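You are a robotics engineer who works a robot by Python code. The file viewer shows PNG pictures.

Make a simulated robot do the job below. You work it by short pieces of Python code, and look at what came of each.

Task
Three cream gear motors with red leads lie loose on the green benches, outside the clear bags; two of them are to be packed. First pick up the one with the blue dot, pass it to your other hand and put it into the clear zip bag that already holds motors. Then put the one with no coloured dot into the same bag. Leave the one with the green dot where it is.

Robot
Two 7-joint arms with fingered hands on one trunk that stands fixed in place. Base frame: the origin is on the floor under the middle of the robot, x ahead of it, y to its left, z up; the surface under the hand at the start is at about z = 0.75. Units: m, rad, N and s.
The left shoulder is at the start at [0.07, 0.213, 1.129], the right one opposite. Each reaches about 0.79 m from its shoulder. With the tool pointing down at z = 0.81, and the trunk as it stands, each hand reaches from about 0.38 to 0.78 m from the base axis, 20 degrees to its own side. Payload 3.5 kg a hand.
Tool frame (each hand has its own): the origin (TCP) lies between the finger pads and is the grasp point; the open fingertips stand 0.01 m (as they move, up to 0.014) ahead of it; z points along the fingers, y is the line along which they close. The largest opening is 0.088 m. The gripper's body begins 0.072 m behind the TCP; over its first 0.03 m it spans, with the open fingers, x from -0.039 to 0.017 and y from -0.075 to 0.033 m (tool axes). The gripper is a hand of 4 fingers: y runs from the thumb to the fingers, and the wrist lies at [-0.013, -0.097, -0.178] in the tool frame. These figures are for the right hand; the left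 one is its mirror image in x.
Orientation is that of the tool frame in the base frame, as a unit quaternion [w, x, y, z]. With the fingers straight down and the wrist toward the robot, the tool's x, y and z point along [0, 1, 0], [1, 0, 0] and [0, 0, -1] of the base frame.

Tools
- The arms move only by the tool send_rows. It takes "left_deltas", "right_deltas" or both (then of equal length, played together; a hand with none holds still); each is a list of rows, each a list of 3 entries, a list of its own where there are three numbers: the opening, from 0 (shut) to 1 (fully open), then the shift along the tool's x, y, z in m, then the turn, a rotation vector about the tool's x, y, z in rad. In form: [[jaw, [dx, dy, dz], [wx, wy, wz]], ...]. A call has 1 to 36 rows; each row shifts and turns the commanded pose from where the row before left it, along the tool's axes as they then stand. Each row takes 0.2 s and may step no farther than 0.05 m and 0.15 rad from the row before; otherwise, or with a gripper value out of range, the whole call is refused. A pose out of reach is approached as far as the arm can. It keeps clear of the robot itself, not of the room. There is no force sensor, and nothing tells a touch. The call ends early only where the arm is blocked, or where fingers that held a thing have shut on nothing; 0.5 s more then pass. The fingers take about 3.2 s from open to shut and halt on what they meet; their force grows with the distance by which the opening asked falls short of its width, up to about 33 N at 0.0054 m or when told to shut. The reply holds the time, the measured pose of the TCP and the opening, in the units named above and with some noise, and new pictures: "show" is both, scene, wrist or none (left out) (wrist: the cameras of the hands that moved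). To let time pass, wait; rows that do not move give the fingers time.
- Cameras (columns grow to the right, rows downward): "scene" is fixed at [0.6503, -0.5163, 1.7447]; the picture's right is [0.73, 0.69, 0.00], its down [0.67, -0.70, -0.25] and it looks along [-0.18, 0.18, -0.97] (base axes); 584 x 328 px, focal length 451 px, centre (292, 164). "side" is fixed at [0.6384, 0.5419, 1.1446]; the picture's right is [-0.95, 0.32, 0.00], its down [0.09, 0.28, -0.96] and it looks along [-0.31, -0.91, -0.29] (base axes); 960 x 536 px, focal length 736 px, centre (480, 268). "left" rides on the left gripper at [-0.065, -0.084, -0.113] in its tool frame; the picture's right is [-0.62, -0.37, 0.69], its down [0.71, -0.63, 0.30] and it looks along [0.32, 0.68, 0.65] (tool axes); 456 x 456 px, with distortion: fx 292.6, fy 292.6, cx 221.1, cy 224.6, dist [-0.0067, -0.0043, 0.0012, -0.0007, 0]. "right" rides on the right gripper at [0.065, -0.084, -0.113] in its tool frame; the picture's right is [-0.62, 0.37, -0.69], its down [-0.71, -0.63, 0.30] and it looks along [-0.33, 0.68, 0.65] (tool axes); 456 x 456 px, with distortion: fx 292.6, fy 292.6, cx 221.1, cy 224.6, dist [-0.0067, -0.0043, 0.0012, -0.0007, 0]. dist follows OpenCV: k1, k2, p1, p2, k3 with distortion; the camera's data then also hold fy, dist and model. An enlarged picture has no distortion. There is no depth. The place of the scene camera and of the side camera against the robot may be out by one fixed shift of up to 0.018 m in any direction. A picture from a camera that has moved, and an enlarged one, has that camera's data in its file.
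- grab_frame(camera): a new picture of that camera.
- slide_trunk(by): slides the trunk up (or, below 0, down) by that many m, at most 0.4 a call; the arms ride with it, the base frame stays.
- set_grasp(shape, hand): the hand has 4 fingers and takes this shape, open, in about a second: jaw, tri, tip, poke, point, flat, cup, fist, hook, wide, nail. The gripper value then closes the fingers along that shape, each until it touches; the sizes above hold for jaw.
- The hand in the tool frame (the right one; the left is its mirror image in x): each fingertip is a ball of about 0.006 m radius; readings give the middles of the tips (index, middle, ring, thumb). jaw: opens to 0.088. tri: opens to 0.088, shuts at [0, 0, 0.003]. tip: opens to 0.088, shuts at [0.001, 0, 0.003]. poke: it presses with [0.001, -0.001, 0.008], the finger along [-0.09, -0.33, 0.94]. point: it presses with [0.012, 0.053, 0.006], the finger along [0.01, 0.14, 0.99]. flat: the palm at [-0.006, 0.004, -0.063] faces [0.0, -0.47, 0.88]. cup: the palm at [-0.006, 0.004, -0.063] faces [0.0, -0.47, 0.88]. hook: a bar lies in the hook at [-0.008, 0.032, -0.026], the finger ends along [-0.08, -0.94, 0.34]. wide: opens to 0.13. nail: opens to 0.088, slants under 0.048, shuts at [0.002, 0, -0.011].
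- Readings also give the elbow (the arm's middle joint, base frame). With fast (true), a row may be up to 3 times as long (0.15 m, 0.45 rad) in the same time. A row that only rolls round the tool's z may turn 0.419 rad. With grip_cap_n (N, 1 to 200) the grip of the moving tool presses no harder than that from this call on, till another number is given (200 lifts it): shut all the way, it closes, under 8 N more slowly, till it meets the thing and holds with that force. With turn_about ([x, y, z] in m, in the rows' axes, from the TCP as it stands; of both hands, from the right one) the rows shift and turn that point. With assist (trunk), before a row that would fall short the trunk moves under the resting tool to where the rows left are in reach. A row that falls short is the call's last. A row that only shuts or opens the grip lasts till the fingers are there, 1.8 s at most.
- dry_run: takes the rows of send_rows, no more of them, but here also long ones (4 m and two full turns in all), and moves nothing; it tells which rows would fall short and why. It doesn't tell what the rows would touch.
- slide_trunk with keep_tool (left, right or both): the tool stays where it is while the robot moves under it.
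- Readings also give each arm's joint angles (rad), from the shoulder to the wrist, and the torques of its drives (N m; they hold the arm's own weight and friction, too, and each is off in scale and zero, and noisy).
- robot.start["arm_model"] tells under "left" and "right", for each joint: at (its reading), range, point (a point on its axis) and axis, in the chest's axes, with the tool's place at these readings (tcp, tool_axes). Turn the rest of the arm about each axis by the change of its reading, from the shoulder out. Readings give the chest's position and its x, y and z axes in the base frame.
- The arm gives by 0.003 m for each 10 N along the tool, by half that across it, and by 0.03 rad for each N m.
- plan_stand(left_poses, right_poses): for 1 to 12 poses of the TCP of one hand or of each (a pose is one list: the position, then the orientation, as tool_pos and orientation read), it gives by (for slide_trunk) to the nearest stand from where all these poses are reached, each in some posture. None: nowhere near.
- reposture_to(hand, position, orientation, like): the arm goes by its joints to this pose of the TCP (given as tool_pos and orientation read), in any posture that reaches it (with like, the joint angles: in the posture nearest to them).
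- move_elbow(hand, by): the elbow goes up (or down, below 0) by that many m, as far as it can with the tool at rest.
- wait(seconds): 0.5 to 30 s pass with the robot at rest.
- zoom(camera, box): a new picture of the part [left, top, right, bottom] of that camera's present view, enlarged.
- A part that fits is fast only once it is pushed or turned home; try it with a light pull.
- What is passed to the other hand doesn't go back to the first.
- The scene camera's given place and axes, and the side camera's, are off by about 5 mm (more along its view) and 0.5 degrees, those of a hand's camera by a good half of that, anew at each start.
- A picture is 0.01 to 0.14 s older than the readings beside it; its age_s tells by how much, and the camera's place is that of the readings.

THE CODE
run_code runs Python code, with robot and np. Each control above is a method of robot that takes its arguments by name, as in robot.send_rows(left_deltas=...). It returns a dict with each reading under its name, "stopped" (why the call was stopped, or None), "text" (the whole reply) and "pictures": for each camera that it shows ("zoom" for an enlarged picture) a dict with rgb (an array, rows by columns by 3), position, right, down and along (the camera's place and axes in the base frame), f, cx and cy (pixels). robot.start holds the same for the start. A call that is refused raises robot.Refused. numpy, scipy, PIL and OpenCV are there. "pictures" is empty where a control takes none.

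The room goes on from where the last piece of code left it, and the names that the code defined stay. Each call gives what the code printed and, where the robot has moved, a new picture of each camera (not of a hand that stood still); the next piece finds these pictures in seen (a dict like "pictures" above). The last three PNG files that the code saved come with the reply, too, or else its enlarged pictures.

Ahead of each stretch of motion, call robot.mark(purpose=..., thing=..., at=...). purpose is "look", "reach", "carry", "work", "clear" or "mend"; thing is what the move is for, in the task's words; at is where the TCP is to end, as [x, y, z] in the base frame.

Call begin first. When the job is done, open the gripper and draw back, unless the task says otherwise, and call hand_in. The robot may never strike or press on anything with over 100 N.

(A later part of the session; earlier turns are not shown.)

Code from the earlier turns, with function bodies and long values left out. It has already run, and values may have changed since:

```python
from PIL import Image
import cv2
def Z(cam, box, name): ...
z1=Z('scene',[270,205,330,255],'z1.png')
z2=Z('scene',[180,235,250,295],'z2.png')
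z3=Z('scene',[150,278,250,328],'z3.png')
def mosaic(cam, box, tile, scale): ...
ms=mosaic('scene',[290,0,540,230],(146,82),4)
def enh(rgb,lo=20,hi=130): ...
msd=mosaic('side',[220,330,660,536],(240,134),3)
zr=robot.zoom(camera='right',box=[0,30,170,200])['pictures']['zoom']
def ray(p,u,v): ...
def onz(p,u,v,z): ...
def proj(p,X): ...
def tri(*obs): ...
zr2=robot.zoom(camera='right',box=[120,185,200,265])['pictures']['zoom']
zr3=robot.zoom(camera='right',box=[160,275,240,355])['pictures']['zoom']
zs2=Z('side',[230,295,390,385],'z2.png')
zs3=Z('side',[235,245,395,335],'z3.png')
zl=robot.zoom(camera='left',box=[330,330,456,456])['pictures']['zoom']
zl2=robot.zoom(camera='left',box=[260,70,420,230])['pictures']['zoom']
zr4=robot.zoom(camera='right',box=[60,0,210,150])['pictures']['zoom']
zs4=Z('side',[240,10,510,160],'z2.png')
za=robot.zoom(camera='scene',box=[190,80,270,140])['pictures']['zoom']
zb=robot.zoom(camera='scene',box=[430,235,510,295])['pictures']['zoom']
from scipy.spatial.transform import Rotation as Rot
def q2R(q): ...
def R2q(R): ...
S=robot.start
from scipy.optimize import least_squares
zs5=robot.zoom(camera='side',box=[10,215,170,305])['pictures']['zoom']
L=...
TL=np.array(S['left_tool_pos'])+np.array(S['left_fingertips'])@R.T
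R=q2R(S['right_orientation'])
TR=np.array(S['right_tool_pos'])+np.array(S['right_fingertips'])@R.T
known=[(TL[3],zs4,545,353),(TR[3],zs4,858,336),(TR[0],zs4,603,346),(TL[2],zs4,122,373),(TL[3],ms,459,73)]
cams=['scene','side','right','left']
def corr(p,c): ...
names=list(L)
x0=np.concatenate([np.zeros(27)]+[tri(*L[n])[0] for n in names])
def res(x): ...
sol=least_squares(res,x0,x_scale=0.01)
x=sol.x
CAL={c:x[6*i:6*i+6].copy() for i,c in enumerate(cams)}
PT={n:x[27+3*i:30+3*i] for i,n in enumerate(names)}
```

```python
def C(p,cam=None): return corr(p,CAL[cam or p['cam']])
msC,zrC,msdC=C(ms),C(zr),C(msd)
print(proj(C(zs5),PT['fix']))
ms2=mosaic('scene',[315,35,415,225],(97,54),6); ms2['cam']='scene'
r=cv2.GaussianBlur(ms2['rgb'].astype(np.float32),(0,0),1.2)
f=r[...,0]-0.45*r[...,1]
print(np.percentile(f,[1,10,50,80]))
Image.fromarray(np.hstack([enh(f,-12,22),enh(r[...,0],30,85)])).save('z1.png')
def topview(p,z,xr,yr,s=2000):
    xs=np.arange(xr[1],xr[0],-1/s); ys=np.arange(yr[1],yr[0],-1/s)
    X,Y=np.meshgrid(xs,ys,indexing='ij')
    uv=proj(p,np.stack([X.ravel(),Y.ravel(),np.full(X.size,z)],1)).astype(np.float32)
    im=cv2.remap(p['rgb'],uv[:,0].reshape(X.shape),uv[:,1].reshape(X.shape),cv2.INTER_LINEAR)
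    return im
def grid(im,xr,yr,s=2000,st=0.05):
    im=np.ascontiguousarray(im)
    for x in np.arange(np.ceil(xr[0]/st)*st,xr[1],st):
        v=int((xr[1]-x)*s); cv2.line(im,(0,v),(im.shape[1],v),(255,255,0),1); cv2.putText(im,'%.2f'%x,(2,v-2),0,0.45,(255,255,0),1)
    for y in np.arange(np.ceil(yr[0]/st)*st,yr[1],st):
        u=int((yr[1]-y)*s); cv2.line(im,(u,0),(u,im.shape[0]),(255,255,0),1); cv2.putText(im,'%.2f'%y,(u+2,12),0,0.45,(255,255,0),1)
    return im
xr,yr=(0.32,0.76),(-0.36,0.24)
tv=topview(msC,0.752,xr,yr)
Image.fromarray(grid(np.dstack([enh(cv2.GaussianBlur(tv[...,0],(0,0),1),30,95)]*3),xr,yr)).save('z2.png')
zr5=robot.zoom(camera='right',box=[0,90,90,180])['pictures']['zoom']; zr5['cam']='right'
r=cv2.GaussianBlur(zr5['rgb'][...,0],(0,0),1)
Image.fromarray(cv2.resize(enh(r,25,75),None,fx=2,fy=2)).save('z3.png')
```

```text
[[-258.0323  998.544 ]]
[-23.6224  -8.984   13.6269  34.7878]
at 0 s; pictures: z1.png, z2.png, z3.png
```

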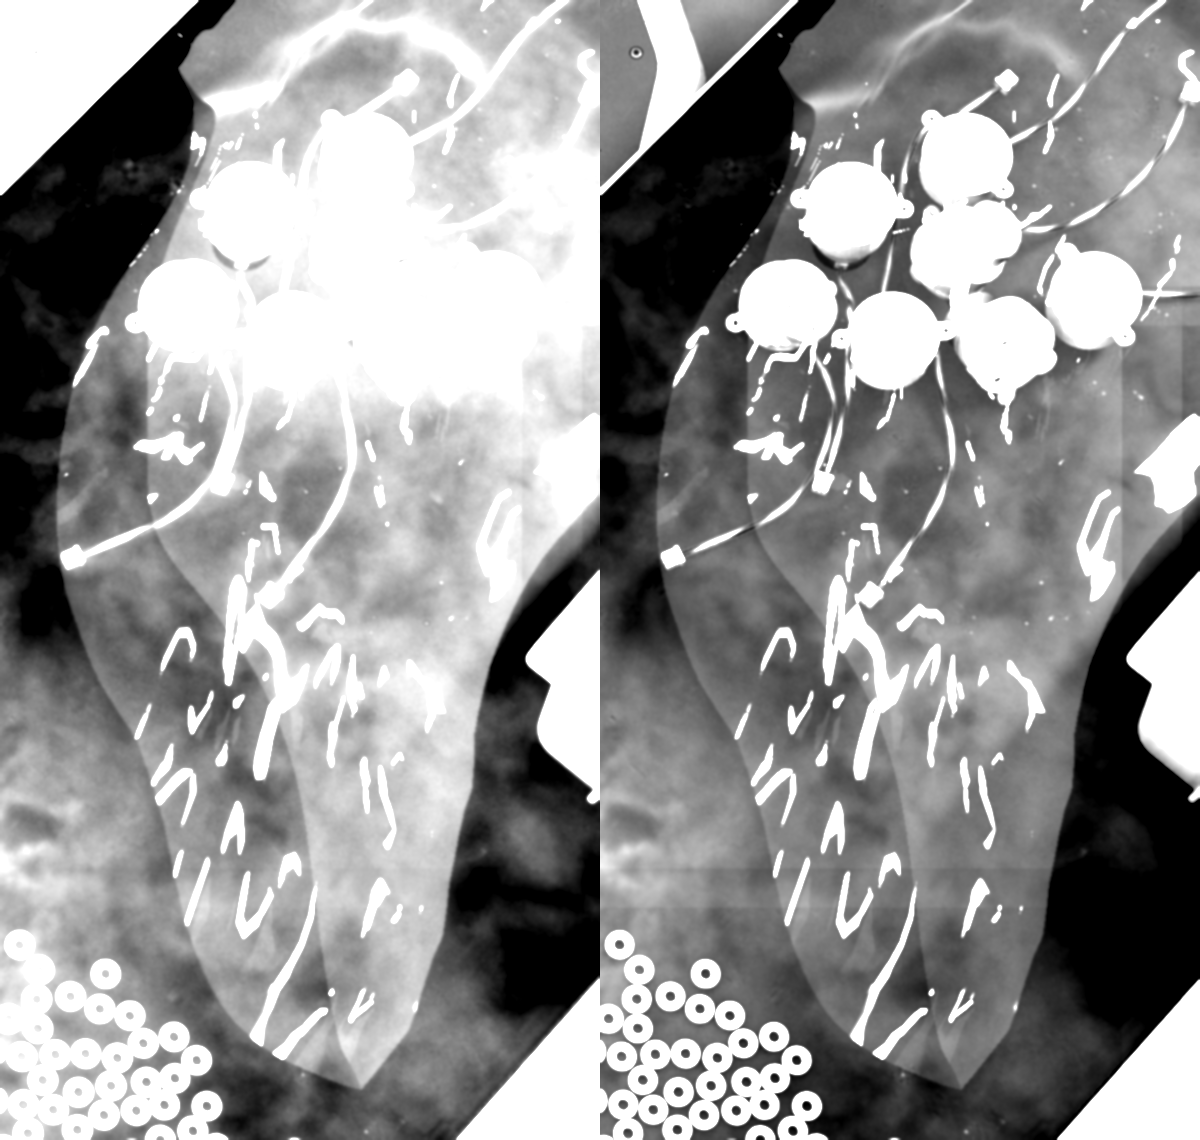

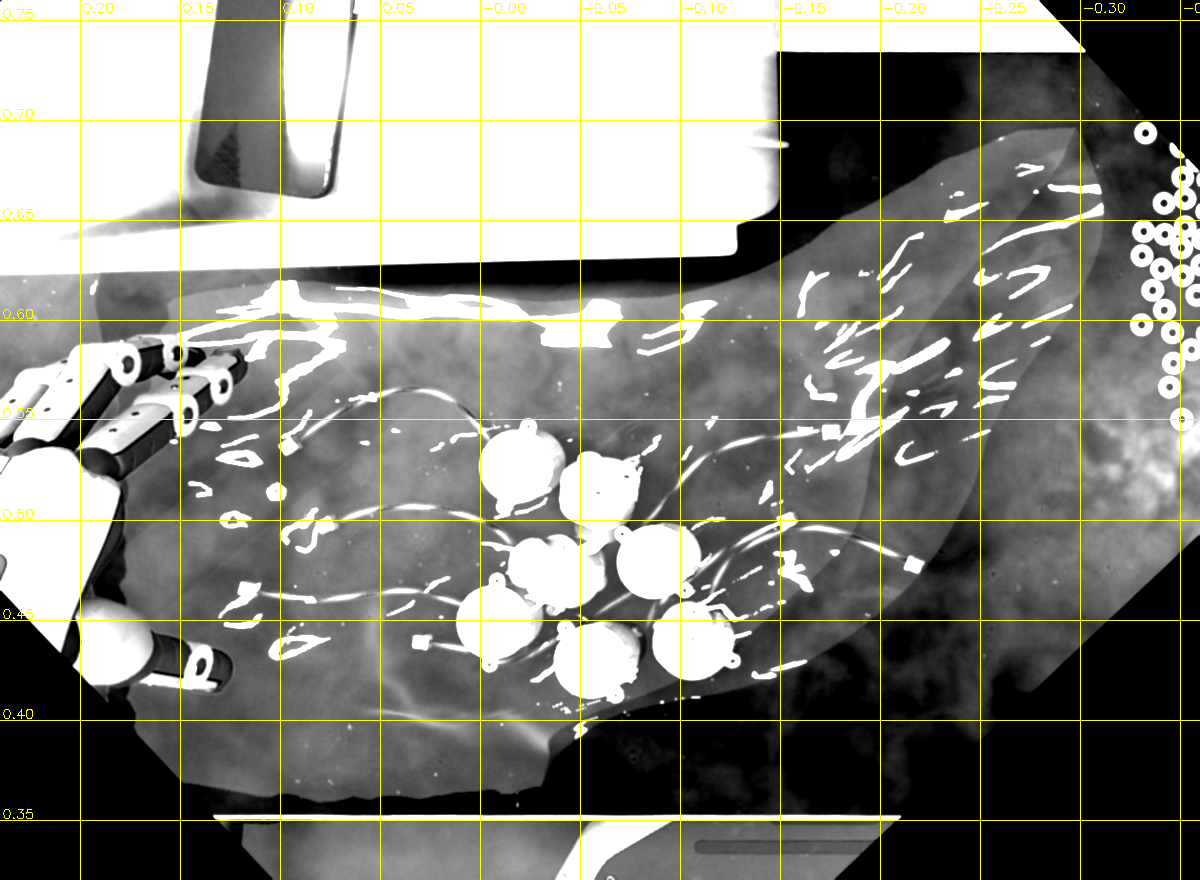

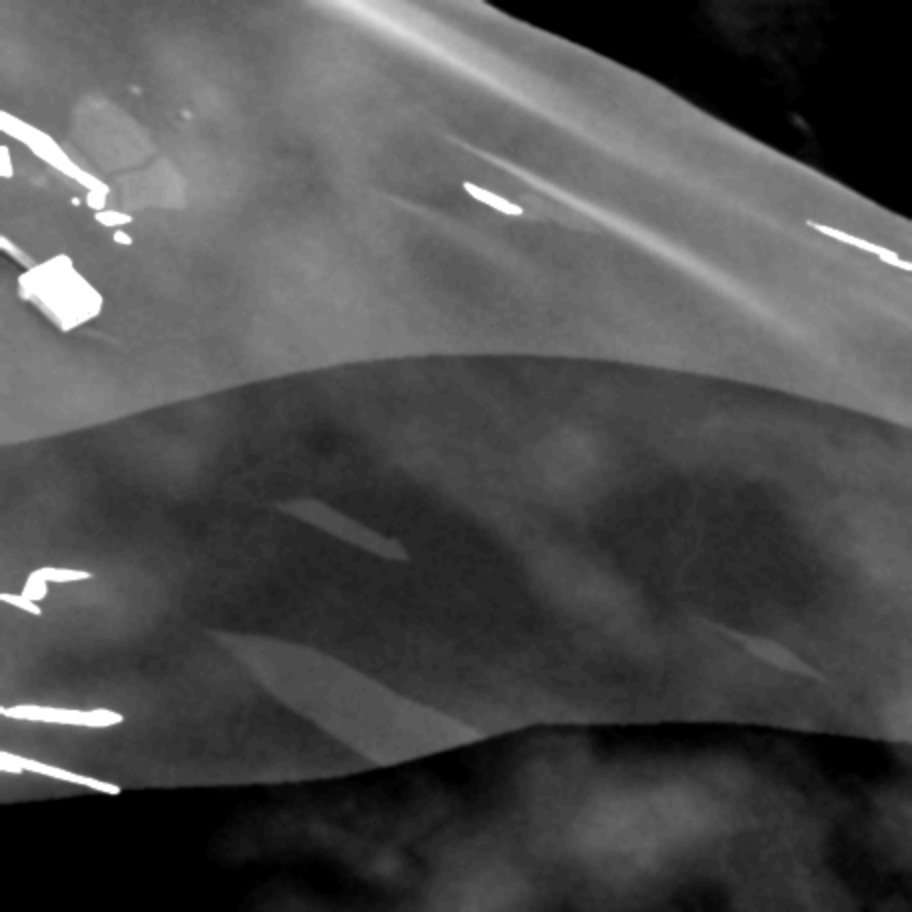

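```python
ms2C=C(ms2)
up_s=[(213,120),(185,200),(165,260),(150,350),(147,420),(148,490),(160,535),(190,580),(225,615),(262,665),(285,720),(300,790),(310,860),(320,940),(333,1020),(360,1088)]
up_r=np.array([(0,447),(70,432),(140,414),(210,408),(280,412),(350,425),(420,450),(480,468),(564,480)])/1.6
lo_s=[(190,190),(150,240),(95,325),(65,420),(57,500),(65,580),(95,670),(140,745),(165,830),(185,920),(215,1000),(260,1045),(360,1088)]
lo_r=np.array([(0,600),(70,594),(150,582),(220,566),(300,565),(400,574),(470,572),(520,555),(550,520),(564,480)])/1.6
def match(ps,cr):
    for uv in ps:
        zs=np.arange(0.73,0.87,0.0005)
        X=np.array([onz(ms2C,*uv,z) for z in zs]); w=proj(zrC,X)
        e=np.abs(w[:,1]-np.interp(w[:,0],cr[:,0],cr[:,1],left=1e4,right=1e4)); i=e.argmin()
        print(uv, X[i] if e[i]<2 else ('-',onz(ms2C,*uv,0.755),onz(ms2C,*uv,0.79)), proj(msdC,X[i]))
match(up_s,up_r); print(); match(lo_s,lo_r)
# bin
for uv in [(452,580),(830,147),(772,838)]:
    print([onz(msC,*uv,z) for z in (0.85,0.87,0.89)])
print(tri((msC,452,580),(C(zr4),968-912,135)),tri((msC,772,838),(C(zr4),1197-912,50)))
```

```text
(213, 120) ('-', array([ 0.3943, -0.0396,  0.755 ]), array([ 0.4034, -0.0564,  0.79  ])) [[951.6583 504.0241]]
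(185, 200) ('-', array([ 0.4096, -0.074 ,  0.755 ]), array([ 0.4182, -0.0896,  0.79  ])) [[867.6278 453.456 ]]
(165, 260) ('-', array([ 0.4212, -0.0991,  0.755 ]), array([ 0.4294, -0.1138,  0.79  ])) [[808.7619 418.9455]]
(150, 350) ('-', array([ 0.4427, -0.1322,  0.755 ]), array([ 0.4502, -0.1458,  0.79  ])) [[718.6536 379.1767]]
(147, 420) ('-', array([ 0.4617, -0.1552,  0.755 ]), array([ 0.4685, -0.168 ,  0.79  ])) [[648.2455 354.8053]]
(148, 490) ('-', array([ 0.4816, -0.1768,  0.755 ]), array([ 0.4877, -0.1888,  0.79  ])) [[505.9601  58.0492]]
(160, 535) ('-', array([ 0.4974, -0.1875,  0.755 ]), array([ 0.503 , -0.1991,  0.79  ])) [[485.4302 150.1759]]
(190, 580) [ 0.5213 -0.2005  0.777 ] [[439.3338 197.1093]]
(225, 615) [ 0.5382 -0.1963  0.76  ] [[397.4077 250.4186]]
(262, 665) [ 0.5624 -0.2033  0.765 ] [[327.8047 239.3041]]
(285, 720) [ 0.5836 -0.2157  0.7715] [[264.0127 216.5771]]
(300, 790) [ 0.6058 -0.2337  0.776 ] [[196.9644 192.7043]]
(310, 860) [ 0.626  -0.2506  0.773 ] [[138.6948 187.9579]]
(320, 940) [ 0.6485 -0.2695  0.7675] [[ 75.8626 187.7326]]
(333, 1020) [ 0.6717 -0.289   0.768 ] [[ 11.5416 173.0436]]
(360, 1088) [ 0.6957 -0.2992  0.7585] [[-51.4539 192.6381]]

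(190, 190) ('-', array([ 0.4081, -0.0693,  0.755 ]), array([ 0.4168, -0.085 ,  0.79  ])) [[876.9158 460.4698]]
(150, 240) ('-', array([ 0.411 , -0.0967,  0.755 ]), array([ 0.4196, -0.1115,  0.79  ])) [[839.702  417.4451]]
(95, 325) ('-', array([ 0.4196, -0.1393,  0.755 ]), array([ 0.4278, -0.1526,  0.79  ])) [[775.456  357.9664]]
(65, 420) ('-', array([ 0.4381, -0.1774,  0.755 ]), array([ 0.4457, -0.1894,  0.79  ])) [[694.4519 313.689 ]]
(57, 500) ('-', array([ 0.4583, -0.2044,  0.755 ]), array([ 0.4652, -0.2154,  0.79  ])) [[551.2344  37.5271]]
(65, 580) ('-', array([ 0.4828, -0.2267,  0.755 ]), array([ 0.4889, -0.2369,  0.79  ])) [[524.5922 191.694 ]]
(95, 670) [ 0.5168 -0.2478  0.7625] [[430.3027 175.96  ]]
(140, 745) [ 0.5486 -0.2566  0.7565] [[346.1859 191.5399]]
(165, 830) [ 0.5777 -0.2747  0.7555] [[265.5107 184.2345]]
(185, 920) [ 0.6064 -0.2958  0.7565] [[186.3691 169.2286]]
(215, 1000) [ 0.6352 -0.3141  0.772 ] [[106.2778 124.5325]]
(260, 1045) [ 0.6582 -0.3113  0.753 ] [[ 50.4007 178.4952]]
(360, 1088) [ 0.6957 -0.2992  0.7585] [[-51.4539 192.6381]]
[array([ 0.6369, -0.1654,  0.85  ]), array([ 0.6373, -0.1732,  0.87  ]), array([ 0.6378, -0.1811,  0.89  ])]
[array([0.6287, 0.1731, 0.85  ]), array([0.6293, 0.1578, 0.87  ]), array([0.6299, 0.1425, 0.89  ])]
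[array([ 0.8419, -0.1593,  0.85  ]), array([ 0.8378, -0.1673,  0.87  ]), array([ 0.8337, -0.1752,  0.89  ])]
(array([ 0.6371, -0.1712,  0.8683]), [0.0013, 0.0013]) (array([ 0.837 , -0.1656,  0.8736]), [0.0029, 0.0029])
at 0 s; pictures: none, as the robot has not moved
```

```python
def zavg(cam,box,n=4):
    acc=None
    for i in range(n):
        p=robot.zoom(camera=cam,box=box)['pictures']['zoom']
        acc=p['rgb'].astype(np.float32) if acc is None else acc+p['rgb']
    p=dict(p); p['rgbf']=acc/n; p['rgb']=(acc/n).astype(np.uint8); p['cam']=cam
    return C(p)
def film(p,s=1.0,lo=None,hi=None):
    r=cv2.GaussianBlur(p.get('rgbf',p['rgb']).astype(np.float32),(0,0),s); f=r[...,0]-0.45*r[...,1]
    if lo is None: lo,hi=np.percentile(f,[3,85])
    return enh(f,lo,hi)
sa=zavg('side',[255,365,435,465])
Image.fromarray(np.vstack([sa['rgb'],np.dstack([film(sa)]*3)])).save('z1.png')
la=zavg('left',[300,130,456,340])
Image.fromarray(cv2.resize(np.hstack([la['rgb'],np.dstack([film(la,1,-8,20)]*3)]),None,fx=1.5,fy=1.5)).save('z2.png')
for uv in up_s[3:13]:
    print(uv,[proj(sa,onz(ms2C,*uv,z))[0].round() for z in (0.76,0.77,0.78,0.79)])
print([proj(sa,onz(ms2C,*uv,0.754))[0].round() for uv in lo_s])
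```

```text
(150, 350) [array([1043.,  332.]), array([1027.,  280.]), array([1011.,  228.]), array([995., 176.])]
(147, 420) [array([922., 293.]), array([908., 242.]), array([893., 191.]), array([879., 141.])]
(148, 490) [array([803., 259.]), array([790., 209.]), array([777., 160.]), array([764., 110.])]
(160, 535) [array([717., 247.]), array([705., 198.]), array([693., 148.]), array([681.,  99.])]
(190, 580) [array([614., 249.]), array([602., 200.]), array([591., 150.]), array([580., 101.])]
(225, 615) [array([520., 260.]), array([509., 210.]), array([499., 160.]), array([488., 111.])]
(262, 665) [array([401., 265.]), array([391., 215.]), array([382., 165.]), array([373., 115.])]
(285, 720) [array([292., 257.]), array([284., 207.]), array([276., 157.]), array([267., 108.])]
(300, 790) [array([175., 236.]), array([168., 187.]), array([161., 138.]), array([154.,  89.])]
(310, 860) [array([ 68., 211.]), array([ 62., 163.]), array([ 56., 115.]), array([50., 67.])]
[array([1325.,  497.]), array([1262.,  426.]), array([1152.,  329.]), array([1012.,  256.]), array([887., 213.]), array([753., 183.]), array([587., 166.]), array([431., 167.]), array([286., 149.]), array([146., 127.]), array([ 11., 115.]), array([-98., 128.]), array([-277.,  178.])]
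at 0 s; pictures: z1.png, z2.png
```

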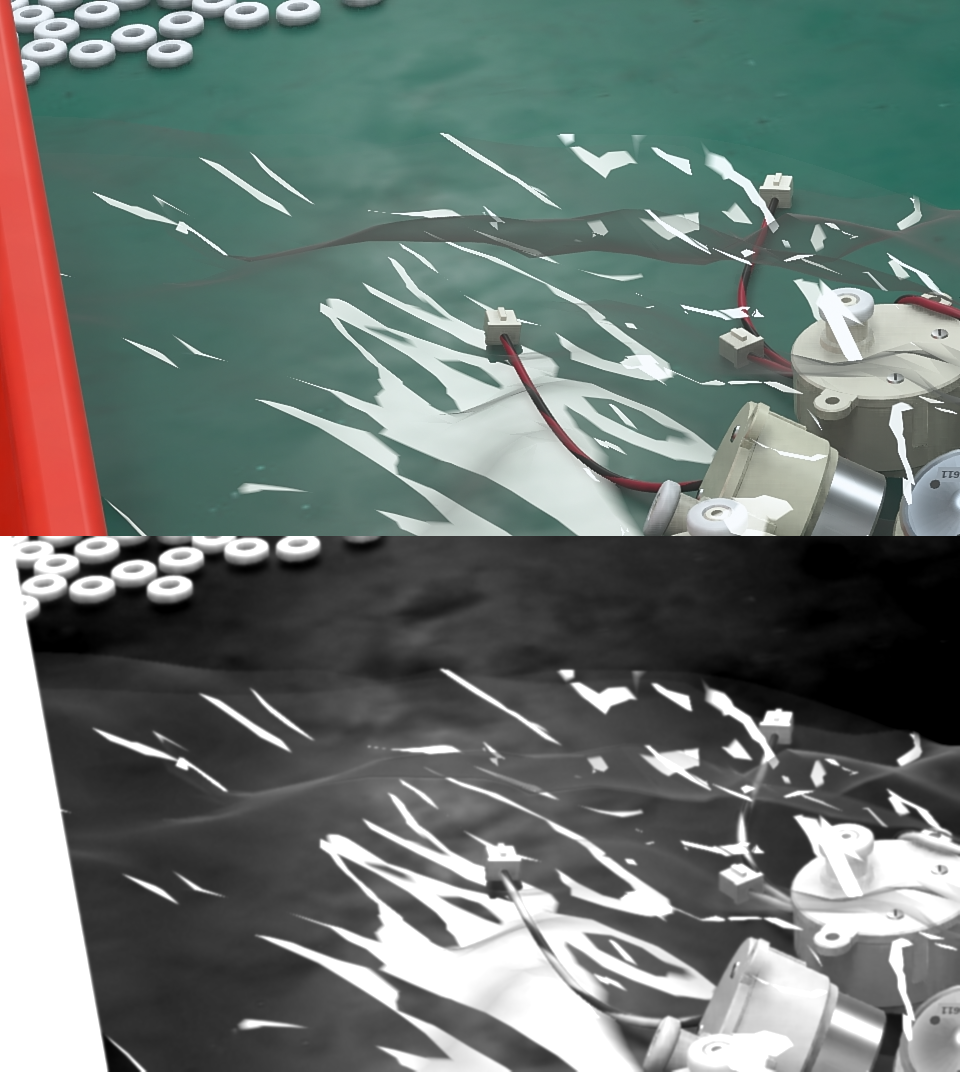

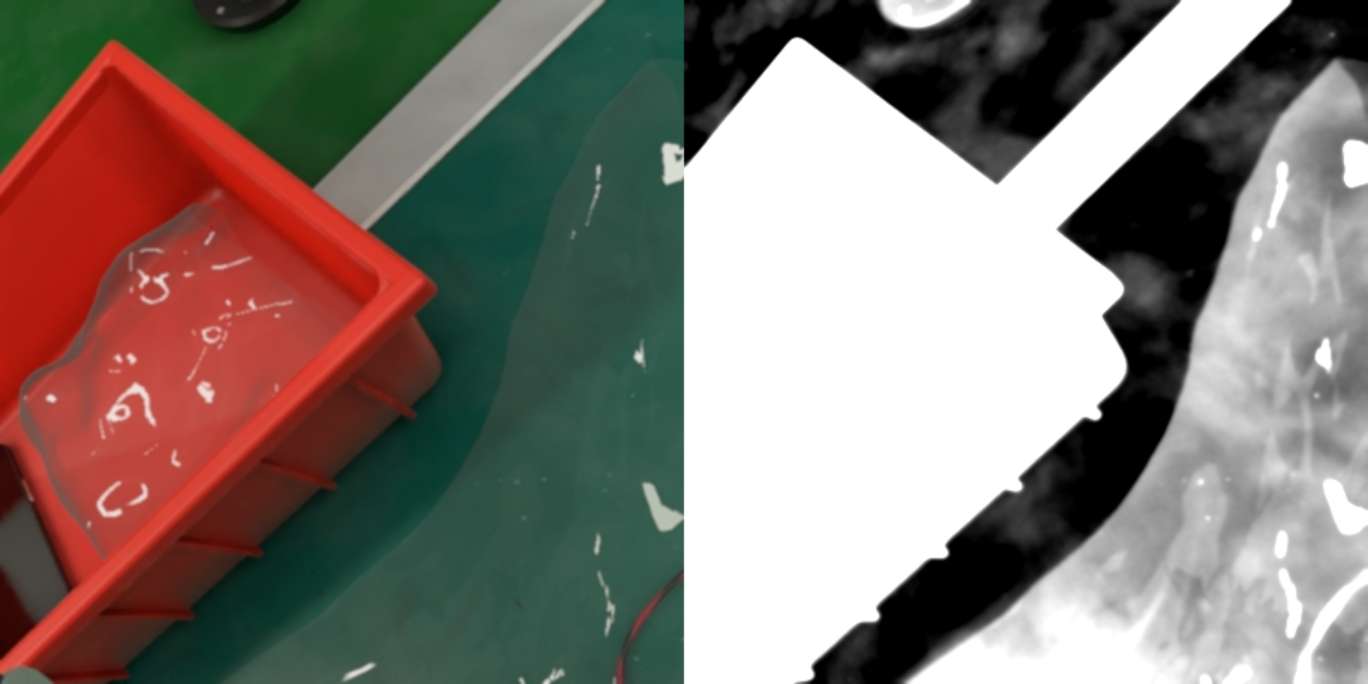

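```python
sa=zavg('side',[255,365,435,465],10)
def hp(p,s=1.2,S=12,g=4):
    r=cv2.GaussianBlur(p.get('rgbf',p['rgb']).astype(np.float32),(0,0),s); f=r[...,0]-0.6*r[...,1]
    f8=(f*2+100).clip(0,255).astype(np.uint8)
    m=(cv2.GaussianBlur(cv2.medianBlur(f8,2*S+1).astype(np.float32),(0,0),S)-100)/2
    return enh(f-m,-g,g)
up_side=np.array([(45,150),(240,152),(300,138),(430,133),(640,135),(720,150),(800,180)])
lip=[]
for u in np.arange(0,470,35)/1.6:
    v=np.interp(u,up_r[:,0],up_r[:,1]); zs=np.arange(0.74,0.83,0.0005)
    X=np.array([onz(zrC,u,v,z) for z in zs]); w=proj(sa,X)
    e=np.abs(w[:,1]-np.interp(w[:,0],up_side[:,0],up_side[:,1])); lip.append(X[e.argmin()])
lip=np.array(lip); print(lip)
sb=zavg('scene',[320,110,400,190],10)
im=cv2.resize(np.dstack([hp(sb,0.8,10,5)]*3),None,fx=2,fy=2)
for w in proj(sb,lip): cv2.circle(im,(int(w[0]*2),int(w[1]*2)),3,(255,0,0),-1)
Image.fromarray(im).save('z2.png')
Image.fromarray(hp(sa,1.2,12,3)).save('z1.png')
```

```text
[[ 0.507  -0.1993  0.781 ]
 [ 0.5161 -0.202   0.7825]
 [ 0.5261 -0.2045  0.783 ]
 [ 0.537  -0.2067  0.7835]
 [ 0.5479 -0.2091  0.7845]
 [ 0.5586 -0.2127  0.784 ]
 [ 0.5699 -0.2165  0.7835]
 [ 0.5808 -0.2216  0.782 ]
 [ 0.5934 -0.2266  0.779 ]
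 [ 0.6043 -0.2335  0.777 ]
 [ 0.6154 -0.2408  0.7755]
 [ 0.6257 -0.2502  0.773 ]
 [ 0.6368 -0.2599  0.77  ]
 [ 0.6491 -0.2696  0.767 ]]
at 0 s; pictures: z2.png, z1.png
```

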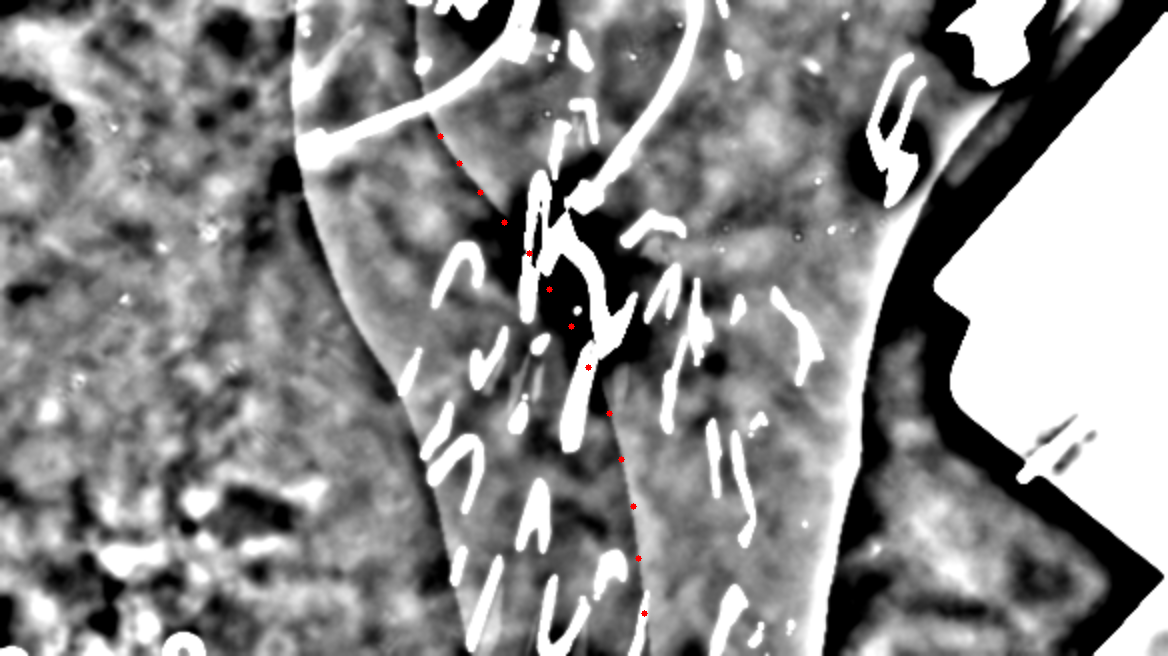

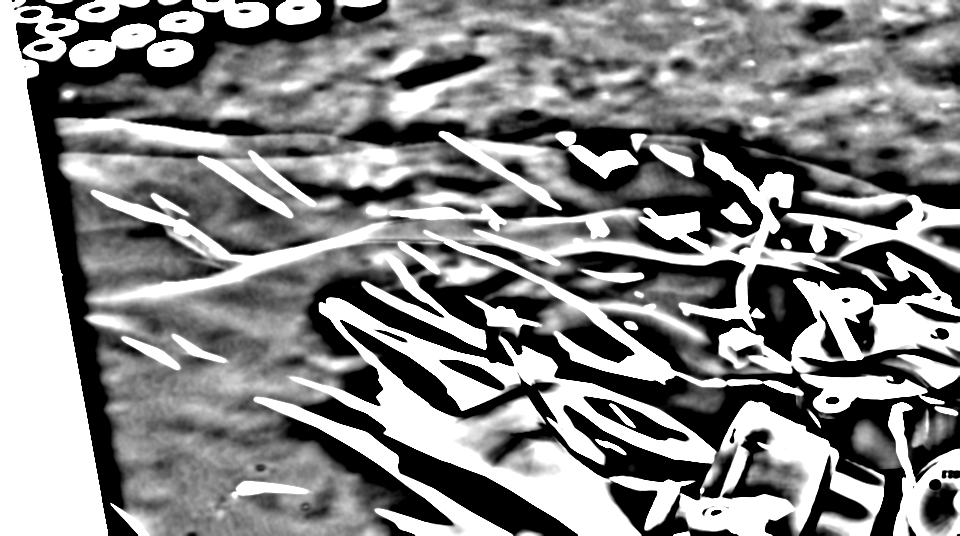

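```python
AM=robot.start['arm_model']
CH0=np.array(S['chest position']); CR=np.array(S['chest axes']).T
def rv(v): return Rot.from_rotvec(v).as_matrix()
def axang(a,t):
    K=np.array([[0,-a[2],a[1]],[a[2],0,-a[0]],[-a[1],a[0],0]]); return np.eye(3)+np.sin(t)*K+(1-np.cos(t))*K@K
MD={h:dict(at=np.array(AM[h]['at']),pt=np.array(AM[h]['point']),ax=np.array(AM[h]['axis'])/np.linalg.norm(AM[h]['axis'],axis=1)[:,None],rg=np.array(AM[h]['range']),tcp=np.array(AM[h]['tcp']),R=Rot.from_matrix(np.array(AM[h]['tool_axes']).T).as_matrix()) for h in AM}
def fk(h,q,dz=0):
    m=MD[h]; R=CR.copy(); t=CH0+[0,0,dz]; P=[];A=[]
    for i in range(7):
        p=R@m['pt'][i]+t; a=R@m['ax'][i]; P.append(p); A.append(a)
        Q=axang(a,q[i]-m['at'][i]); R=Q@R; t=Q@(t-p)+p
    return R@m['tcp']+t,R@m['R'],np.array(P),np.array(A)
def ik(h,p,Rt,q0,dz=0,it=80,mg=0.04):
    q=np.array(q0,float); rg=MD[h]['rg']; lo,hi=rg[:,0]+mg,rg[:,1]-mg
    for k in range(it):
        x,R,P,A=fk(h,q,dz); e=np.r_[p-x,0.25*Rot.from_matrix(Rt@R.T).as_rotvec()]
        if np.linalg.norm(e)<3e-4: break
        J=np.vstack([np.cross(A,x-P).T,0.25*A.T]); w=np.ones(7)
        for _ in range(3):
            Jw=J*w; dq=Jw.T@np.linalg.solve(Jw@Jw.T+3e-4*np.eye(6),e)
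            b=((q<=lo+1e-6)&(dq<0))|((q>=hi-1e-6)&(dq>0))
            if not b.any(): break
            w[b]=0
        q=np.clip(q+dq*min(1,0.3/max(1e-9,np.abs(dq).max())),lo,hi)
    return q,float(np.linalg.norm(e))
R0=np.array([[0,1,0],[1,0,0],[0,0,-1.]]).T
HA=np.array([0,0.605,0.796])  # hand roll axis in the tool frame
def ori(az,tilt=0,roll=0):
    # az: heading of the hand; tilt: fingers forward from straight down; roll about the wrist's roll axis
    return rv([0,0,np.radians(az)])@rv([0,-np.radians(tilt),0])@R0@rv(HA*np.radians(roll))
qL0=np.array(S['left_joint angles']); qR0=np.array(S['right_joint angles'])
print(fk('left',qL0)[:2], fk('right',qR0)[0])
import time; t0=time.time()
for dz in (0,-0.1,-0.2):
  for tilt in (25,40):
    for az in (0,15,30,45,60):
        out=[]
        for p in ([0.56,-0.13,0.785],[0.50,-0.21,0.795]):
            q,e=ik('left',np.array(p),ori(az,tilt),qL0,dz); P=fk('left',q,dz)[2]
            out.append('e%.3f q%s elb%s'%(e,q.round(2),P[3].round(2)))
        print(dz,tilt,az,*out)
print(time.time()-t0)
```

```text
(array([ 0.5512, -0.0903,  1.1007]), array([[-0.0001,  1.    ,  0.0007],
       [ 1.    ,  0.0001, -0.0008],
       [-0.0008,  0.0007, -1.    ]])) [ 0.3644 -0.4058  1.0759]
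0 25 0 e0.000 q[ 1.42 -0.36  1.05  1.05  0.94  0.98 -0.17] elb[0.33 0.09 1.07] e0.000 q[ 1.07 -0.36  1.42  1.07  0.27  1.42 -1.16] elb[0.3  0.08 1.  ]
0 25 15 e0.000 q[ 1.15 -0.36  1.48  0.84  0.74  1.38 -0.66] elb[0.31 0.08 1.02] e0.029 q[ 1.01 -0.36  1.48  1.07  0.12  1.6  -1.22] elb[0.29 0.08 0.99]
0 25 30 e0.017 q[ 1.   -0.36  1.55  0.83 -0.    1.61 -1.28] elb[0.29 0.08 0.99] e0.061 q[ 0.97 -0.36  1.47  1.07 -0.19  1.74 -1.38] elb[0.29 0.08 0.98]
0 25 45 e0.049 q[ 0.98 -0.36  1.58  0.84 -0.18  1.75 -1.33] elb[0.29 0.08 0.98] e0.093 q[ 0.94 -0.36  1.62  1.06  0.09  1.86 -1.07] elb[0.28 0.08 0.97]
0 25 60 e0.080 q[ 0.97 -0.36  1.78  0.83  0.18  1.87 -0.94] elb[0.29 0.08 0.98] e0.122 q[ 0.93 -0.36  1.6   1.05 -0.2   1.96 -1.17] elb[0.28 0.08 0.97]
0 40 0 e0.000 q[ 1.31 -0.36  0.97  1.06  0.75  1.31 -0.26] elb[0.32 0.09 1.05] e0.015 q[ 1.12 -0.36  1.06  1.12 -0.23  1.5  -1.33] elb[0.3  0.09 1.  ]
0 40 15 e0.000 q[ 1.09 -0.36  1.17  0.88  0.12  1.54 -1.  ] elb[0.3  0.08 1.  ] e0.047 q[ 1.09 -0.36  1.23  1.12  0.08  1.67 -1.08] elb[0.3  0.08 1.  ]
0 40 30 e0.033 q[ 1.05 -0.36  1.3   0.87  0.1   1.69 -1.04] elb[0.3  0.08 0.99] e0.080 q[ 1.05 -0.36  1.29  1.1  -0.05  1.8  -1.16] elb[0.3  0.08 0.99]
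0 40 45 e0.067 q[ 1.02 -0.36  1.33  0.85 -0.2   1.82 -1.26] elb[0.29 0.08 0.98] e0.112 q[ 0.99 -0.36  1.47  1.07  0.21  1.92 -0.93] elb[0.29 0.08 0.98]
0 40 60 e0.101 q[ 1.   -0.36  1.55  0.84  0.11  1.93 -0.97] elb[0.29 0.08 0.98] e0.147 q[ 0.96 -0.36  1.54  1.02  0.12  1.97 -0.93] elb[0.29 0.08 0.98]
-0.1 25 0 e0.000 q[ 1.7  -0.36  1.14  1.23  1.22  0.81  0.07] elb[0.34 0.08 1.05] e0.000 q[ 1.14 -0.36  1.77  1.22  0.75  1.59 -1.01] elb[0.31 0.08 0.92]
-0.1 25 15 e0.000 q[ 1.23 -0.36  1.84  0.95  1.21  1.56 -0.5 ] elb[0.32 0.08 0.95] e0.022 q[ 1.1  -0.36  1.63  1.23 -0.01  1.77 -1.5 ] elb[0.31 0.08 0.91]
-0.1 25 30 e0.004 q[ 1.13 -0.36  1.7   0.98 -0.    1.8  -1.45] elb[0.31 0.08 0.92] e0.055 q[ 1.12 -0.36  1.56  1.22 -0.27  1.9  -1.57] elb[0.31 0.08 0.91]
-0.1 25 45 e0.038 q[ 1.13 -0.36  1.69  0.97 -0.14  1.92 -1.43] elb[0.31 0.08 0.92] e0.173 q[ 1.77 -0.36  1.2   1.3   1.43  0.52  0.71] elb[0.33 0.08 1.07]
-0.1 25 60 e0.160 q[ 1.86 -0.36  1.    1.25  1.43  0.25  0.92] elb[0.33 0.09 1.09] e0.206 q[ 1.88 -0.36  1.2   1.15  1.43  0.1   0.75] elb[0.33 0.08 1.1 ]
-0.1 40 0 e0.000 q[ 1.53 -0.36  1.18  1.22  1.3   1.25  0.1 ] elb[0.34 0.08 1.01] e0.000 q[ 1.25 -0.36  1.42  1.27  0.5   1.65 -0.94] elb[0.32 0.08 0.94]
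-0.1 40 15 e0.000 q[ 1.24 -0.36  1.58  1.01  1.04  1.69 -0.45] elb[0.32 0.08 0.94] e0.031 q[ 1.22 -0.36  1.35  1.26 -0.07  1.81 -1.37] elb[0.32 0.08 0.93]
-0.1 40 30 e0.013 q[ 1.19 -0.36  1.44  1.    0.02  1.85 -1.27] elb[0.31 0.08 0.93] e0.067 q[ 1.15 -0.36  1.52  1.23  0.23  1.94 -1.12] elb[0.31 0.08 0.92]
-0.1 40 45 e0.050 q[ 1.15 -0.36  1.58  0.98  0.19  1.97 -1.1 ] elb[0.31 0.08 0.92] e0.106 q[ 1.11 -0.36  1.62  1.15  0.3   1.97 -1.02] elb[0.31 0.08 0.91]
-0.1 40 60 e0.091 q[ 1.16 -0.36  1.49  0.88 -0.26  1.97 -1.4 ] elb[0.31 0.08 0.92] e0.246 q[ 1.85 -0.36  1.16  1.14  1.43  0.26  0.64] elb[0.33 0.08 1.09]
-0.2 25 0 e0.000 q[ 2.03 -0.36  1.15  1.33  1.26  0.52  0.16] elb[0.31 0.08 1.04] e0.043 q[ 1.79 -0.36  1.55  1.29  1.43  0.84 -0.03] elb[0.33 0.08 0.99]
-0.2 25 15 e0.035 q[ 1.93 -0.36  1.27  1.19  1.43  0.57  0.21] elb[0.32 0.08 1.02] e0.087 q[ 1.95 -0.36  1.41  1.31  1.43  0.59  0.24] elb[0.32 0.08 1.02]
-0.2 25 30 e0.078 q[ 2.01 -0.36  1.18  1.2   1.43  0.38  0.4 ] elb[0.32 0.08 1.03] e0.130 q[ 2.1  -0.36  1.28  1.43  1.43  0.36  0.58] elb[0.3  0.08 1.06]
-0.2 25 45 e0.119 q[ 2.09 -0.36  1.1   1.23  1.43  0.18  0.6 ] elb[0.31 0.08 1.05] e0.170 q[ 2.2  -0.36  1.22  1.51  1.43  0.16  0.86] elb[0.29 0.08 1.08]
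-0.2 25 60 e0.159 q[ 2.18 -0.36  1.03  1.39  1.43  0.02  0.94] elb[0.3  0.09 1.07] e0.203 q[ 2.22 -0.36  1.19  1.26  1.43 -0.18  0.78] elb[0.29 0.08 1.08]
-0.2 40 0 e0.007 q[ 1.87 -0.36  1.2   1.37  1.43  0.95  0.26] elb[0.33 0.08 1.  ] e0.000 q[ 1.28 -0.36  1.78  1.37  0.76  1.76 -1.01] elb[0.33 0.08 0.86]
-0.2 40 15 e0.000 q[ 1.25 -0.36  1.98  1.13  1.26  1.9  -0.59] elb[0.33 0.08 0.86] e0.027 q[ 1.35 -0.36  1.52  1.35 -0.14  1.9  -1.59] elb[0.33 0.08 0.87]
-0.2 40 30 e0.005 q[ 1.33 -0.36  1.59  1.1  -0.01  1.96 -1.47] elb[0.33 0.08 0.87] e0.159 q[ 2.03 -0.36  1.2   1.48  1.43  0.64  0.56] elb[0.31 0.08 1.04]
-0.2 40 45 e0.154 q[ 2.1  -0.36  1.    1.42  1.43  0.39  0.73] elb[0.31 0.09 1.05] e0.204 q[ 2.2  -0.36  1.17  1.55  1.43  0.31  0.79] elb[0.29 0.08 1.08]
-0.2 40 60 e0.195 q[ 2.19 -0.36  0.97  1.48  1.43  0.17  0.93] elb[0.3  0.09 1.07] e0.241 q[ 2.26 -0.36  1.16  1.33  1.43 -0.07  0.73] elb[0.28 0.08 1.09]
1.1555113792419434
at 0 s; pictures: none, as the robot has not moved
```

```python
def frame(a,lead):
    a=np.array(a,float); a/=np.linalg.norm(a); l=np.array(lead,float); l-=a*(l@a); l/=np.linalg.norm(l)
    return np.stack([l,np.cross(a,l),a],1)
MG=dict(r=0.0170,rf=0.0178,h=0.018,rc=0.012,H=0.0285,e=0.0048,ear=0.0207,sh=-0.0095)
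def motor_curves(c,F):
    t=np.linspace(0,2*np.pi,50); o=[]
    for cx,cy,r,z in [(0,0,MG['rf'],0),(0,0,MG['r'],MG['h']),(MG['e'],0,MG['rc'],MG['h']),(MG['e'],0,MG['rc'],MG['H']),(0,MG['ear'],0.0035,0.001),(0,-MG['ear'],0.0035,0.001),(MG['sh'],0,0.0025,-0.008)]:
        o.append(c+np.stack([cx+r*np.cos(t),cy+r*np.sin(t),z+0*t],1)@F.T)
    return o
def crop_overlay(p,c,F,half=0.035,size=400):
    w=proj(p,c+F[:,2]*0.012)[0]; k=p['f']/((c-p['position'])@p['along']); s=size/(2*half*k)
    M=np.array([[s,0,size/2-s*w[0]],[0,s,size/2-s*w[1]]]); im=cv2.warpAffine(p['rgb'],M,(size,size),flags=cv2.INTER_CUBIC)
    for cv in motor_curves(c,F):
        u=proj(p,cv)*s+M[:,2]
        for a in u: cv2.circle(im,(int(round(a[0])),int(round(a[1]))),1,(255,0,255),-1)
    return im
def pose_from(top,e1,e2):
    A=np.array([[MG['e'],0,MG['H']],[0,-MG['ear'],0.0015],[0,MG['ear'],0.0015]]); B=np.array([top,e1,e2])
    F=Rot.align_vectors(B-B.mean(0),A-A.mean(0))[0].as_matrix(); return B.mean(0)-F@A.mean(0),F
cb,Fb=pose_from(PT['btop'],PT['bear1'],PT['bear2'])
print(cb,Fb)
pe2=onz(C(z1),302,250,0.757); print(pe2,np.linalg.norm(pe2-PT['pear1']),np.linalg.norm(pe2-PT['ptop']),np.linalg.norm(PT['pear1']-PT['ptop']))
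cp,Fp=pose_from(PT['ptop'],PT['pear1'],pe2); print(cp,Fp)
Image.fromarray(np.vstack([np.hstack([crop_overlay(C(p),cb,Fb) for p in (z2,zr3,zs3)]),np.hstack([crop_overlay(C(p),cp,Fp) for p in (z1,zr2,zs2)])])).save('z1.png')
zc=Z('side',[400,0,600,112],'z2.png')
zc=Z('scene',[90,0,260,140],'z3.png')
```

```text
[ 0.537  -0.602   0.7587] [[-0.7777 -0.5883 -0.2215]
 [ 0.5452 -0.8067  0.2282]
 [-0.3129  0.0568  0.9481]]
[ 0.617  -0.4539  0.757 ] 0.04072412450333453 0.03541471998309009 0.03372031308147826
[ 0.6097 -0.4345  0.7581] [[-0.9059  0.3569 -0.2279]
 [-0.3179 -0.9287 -0.1909]
 [-0.2798 -0.1005  0.9548]]
at 0 s; pictures: z1.png, z2.png, z3.png
```

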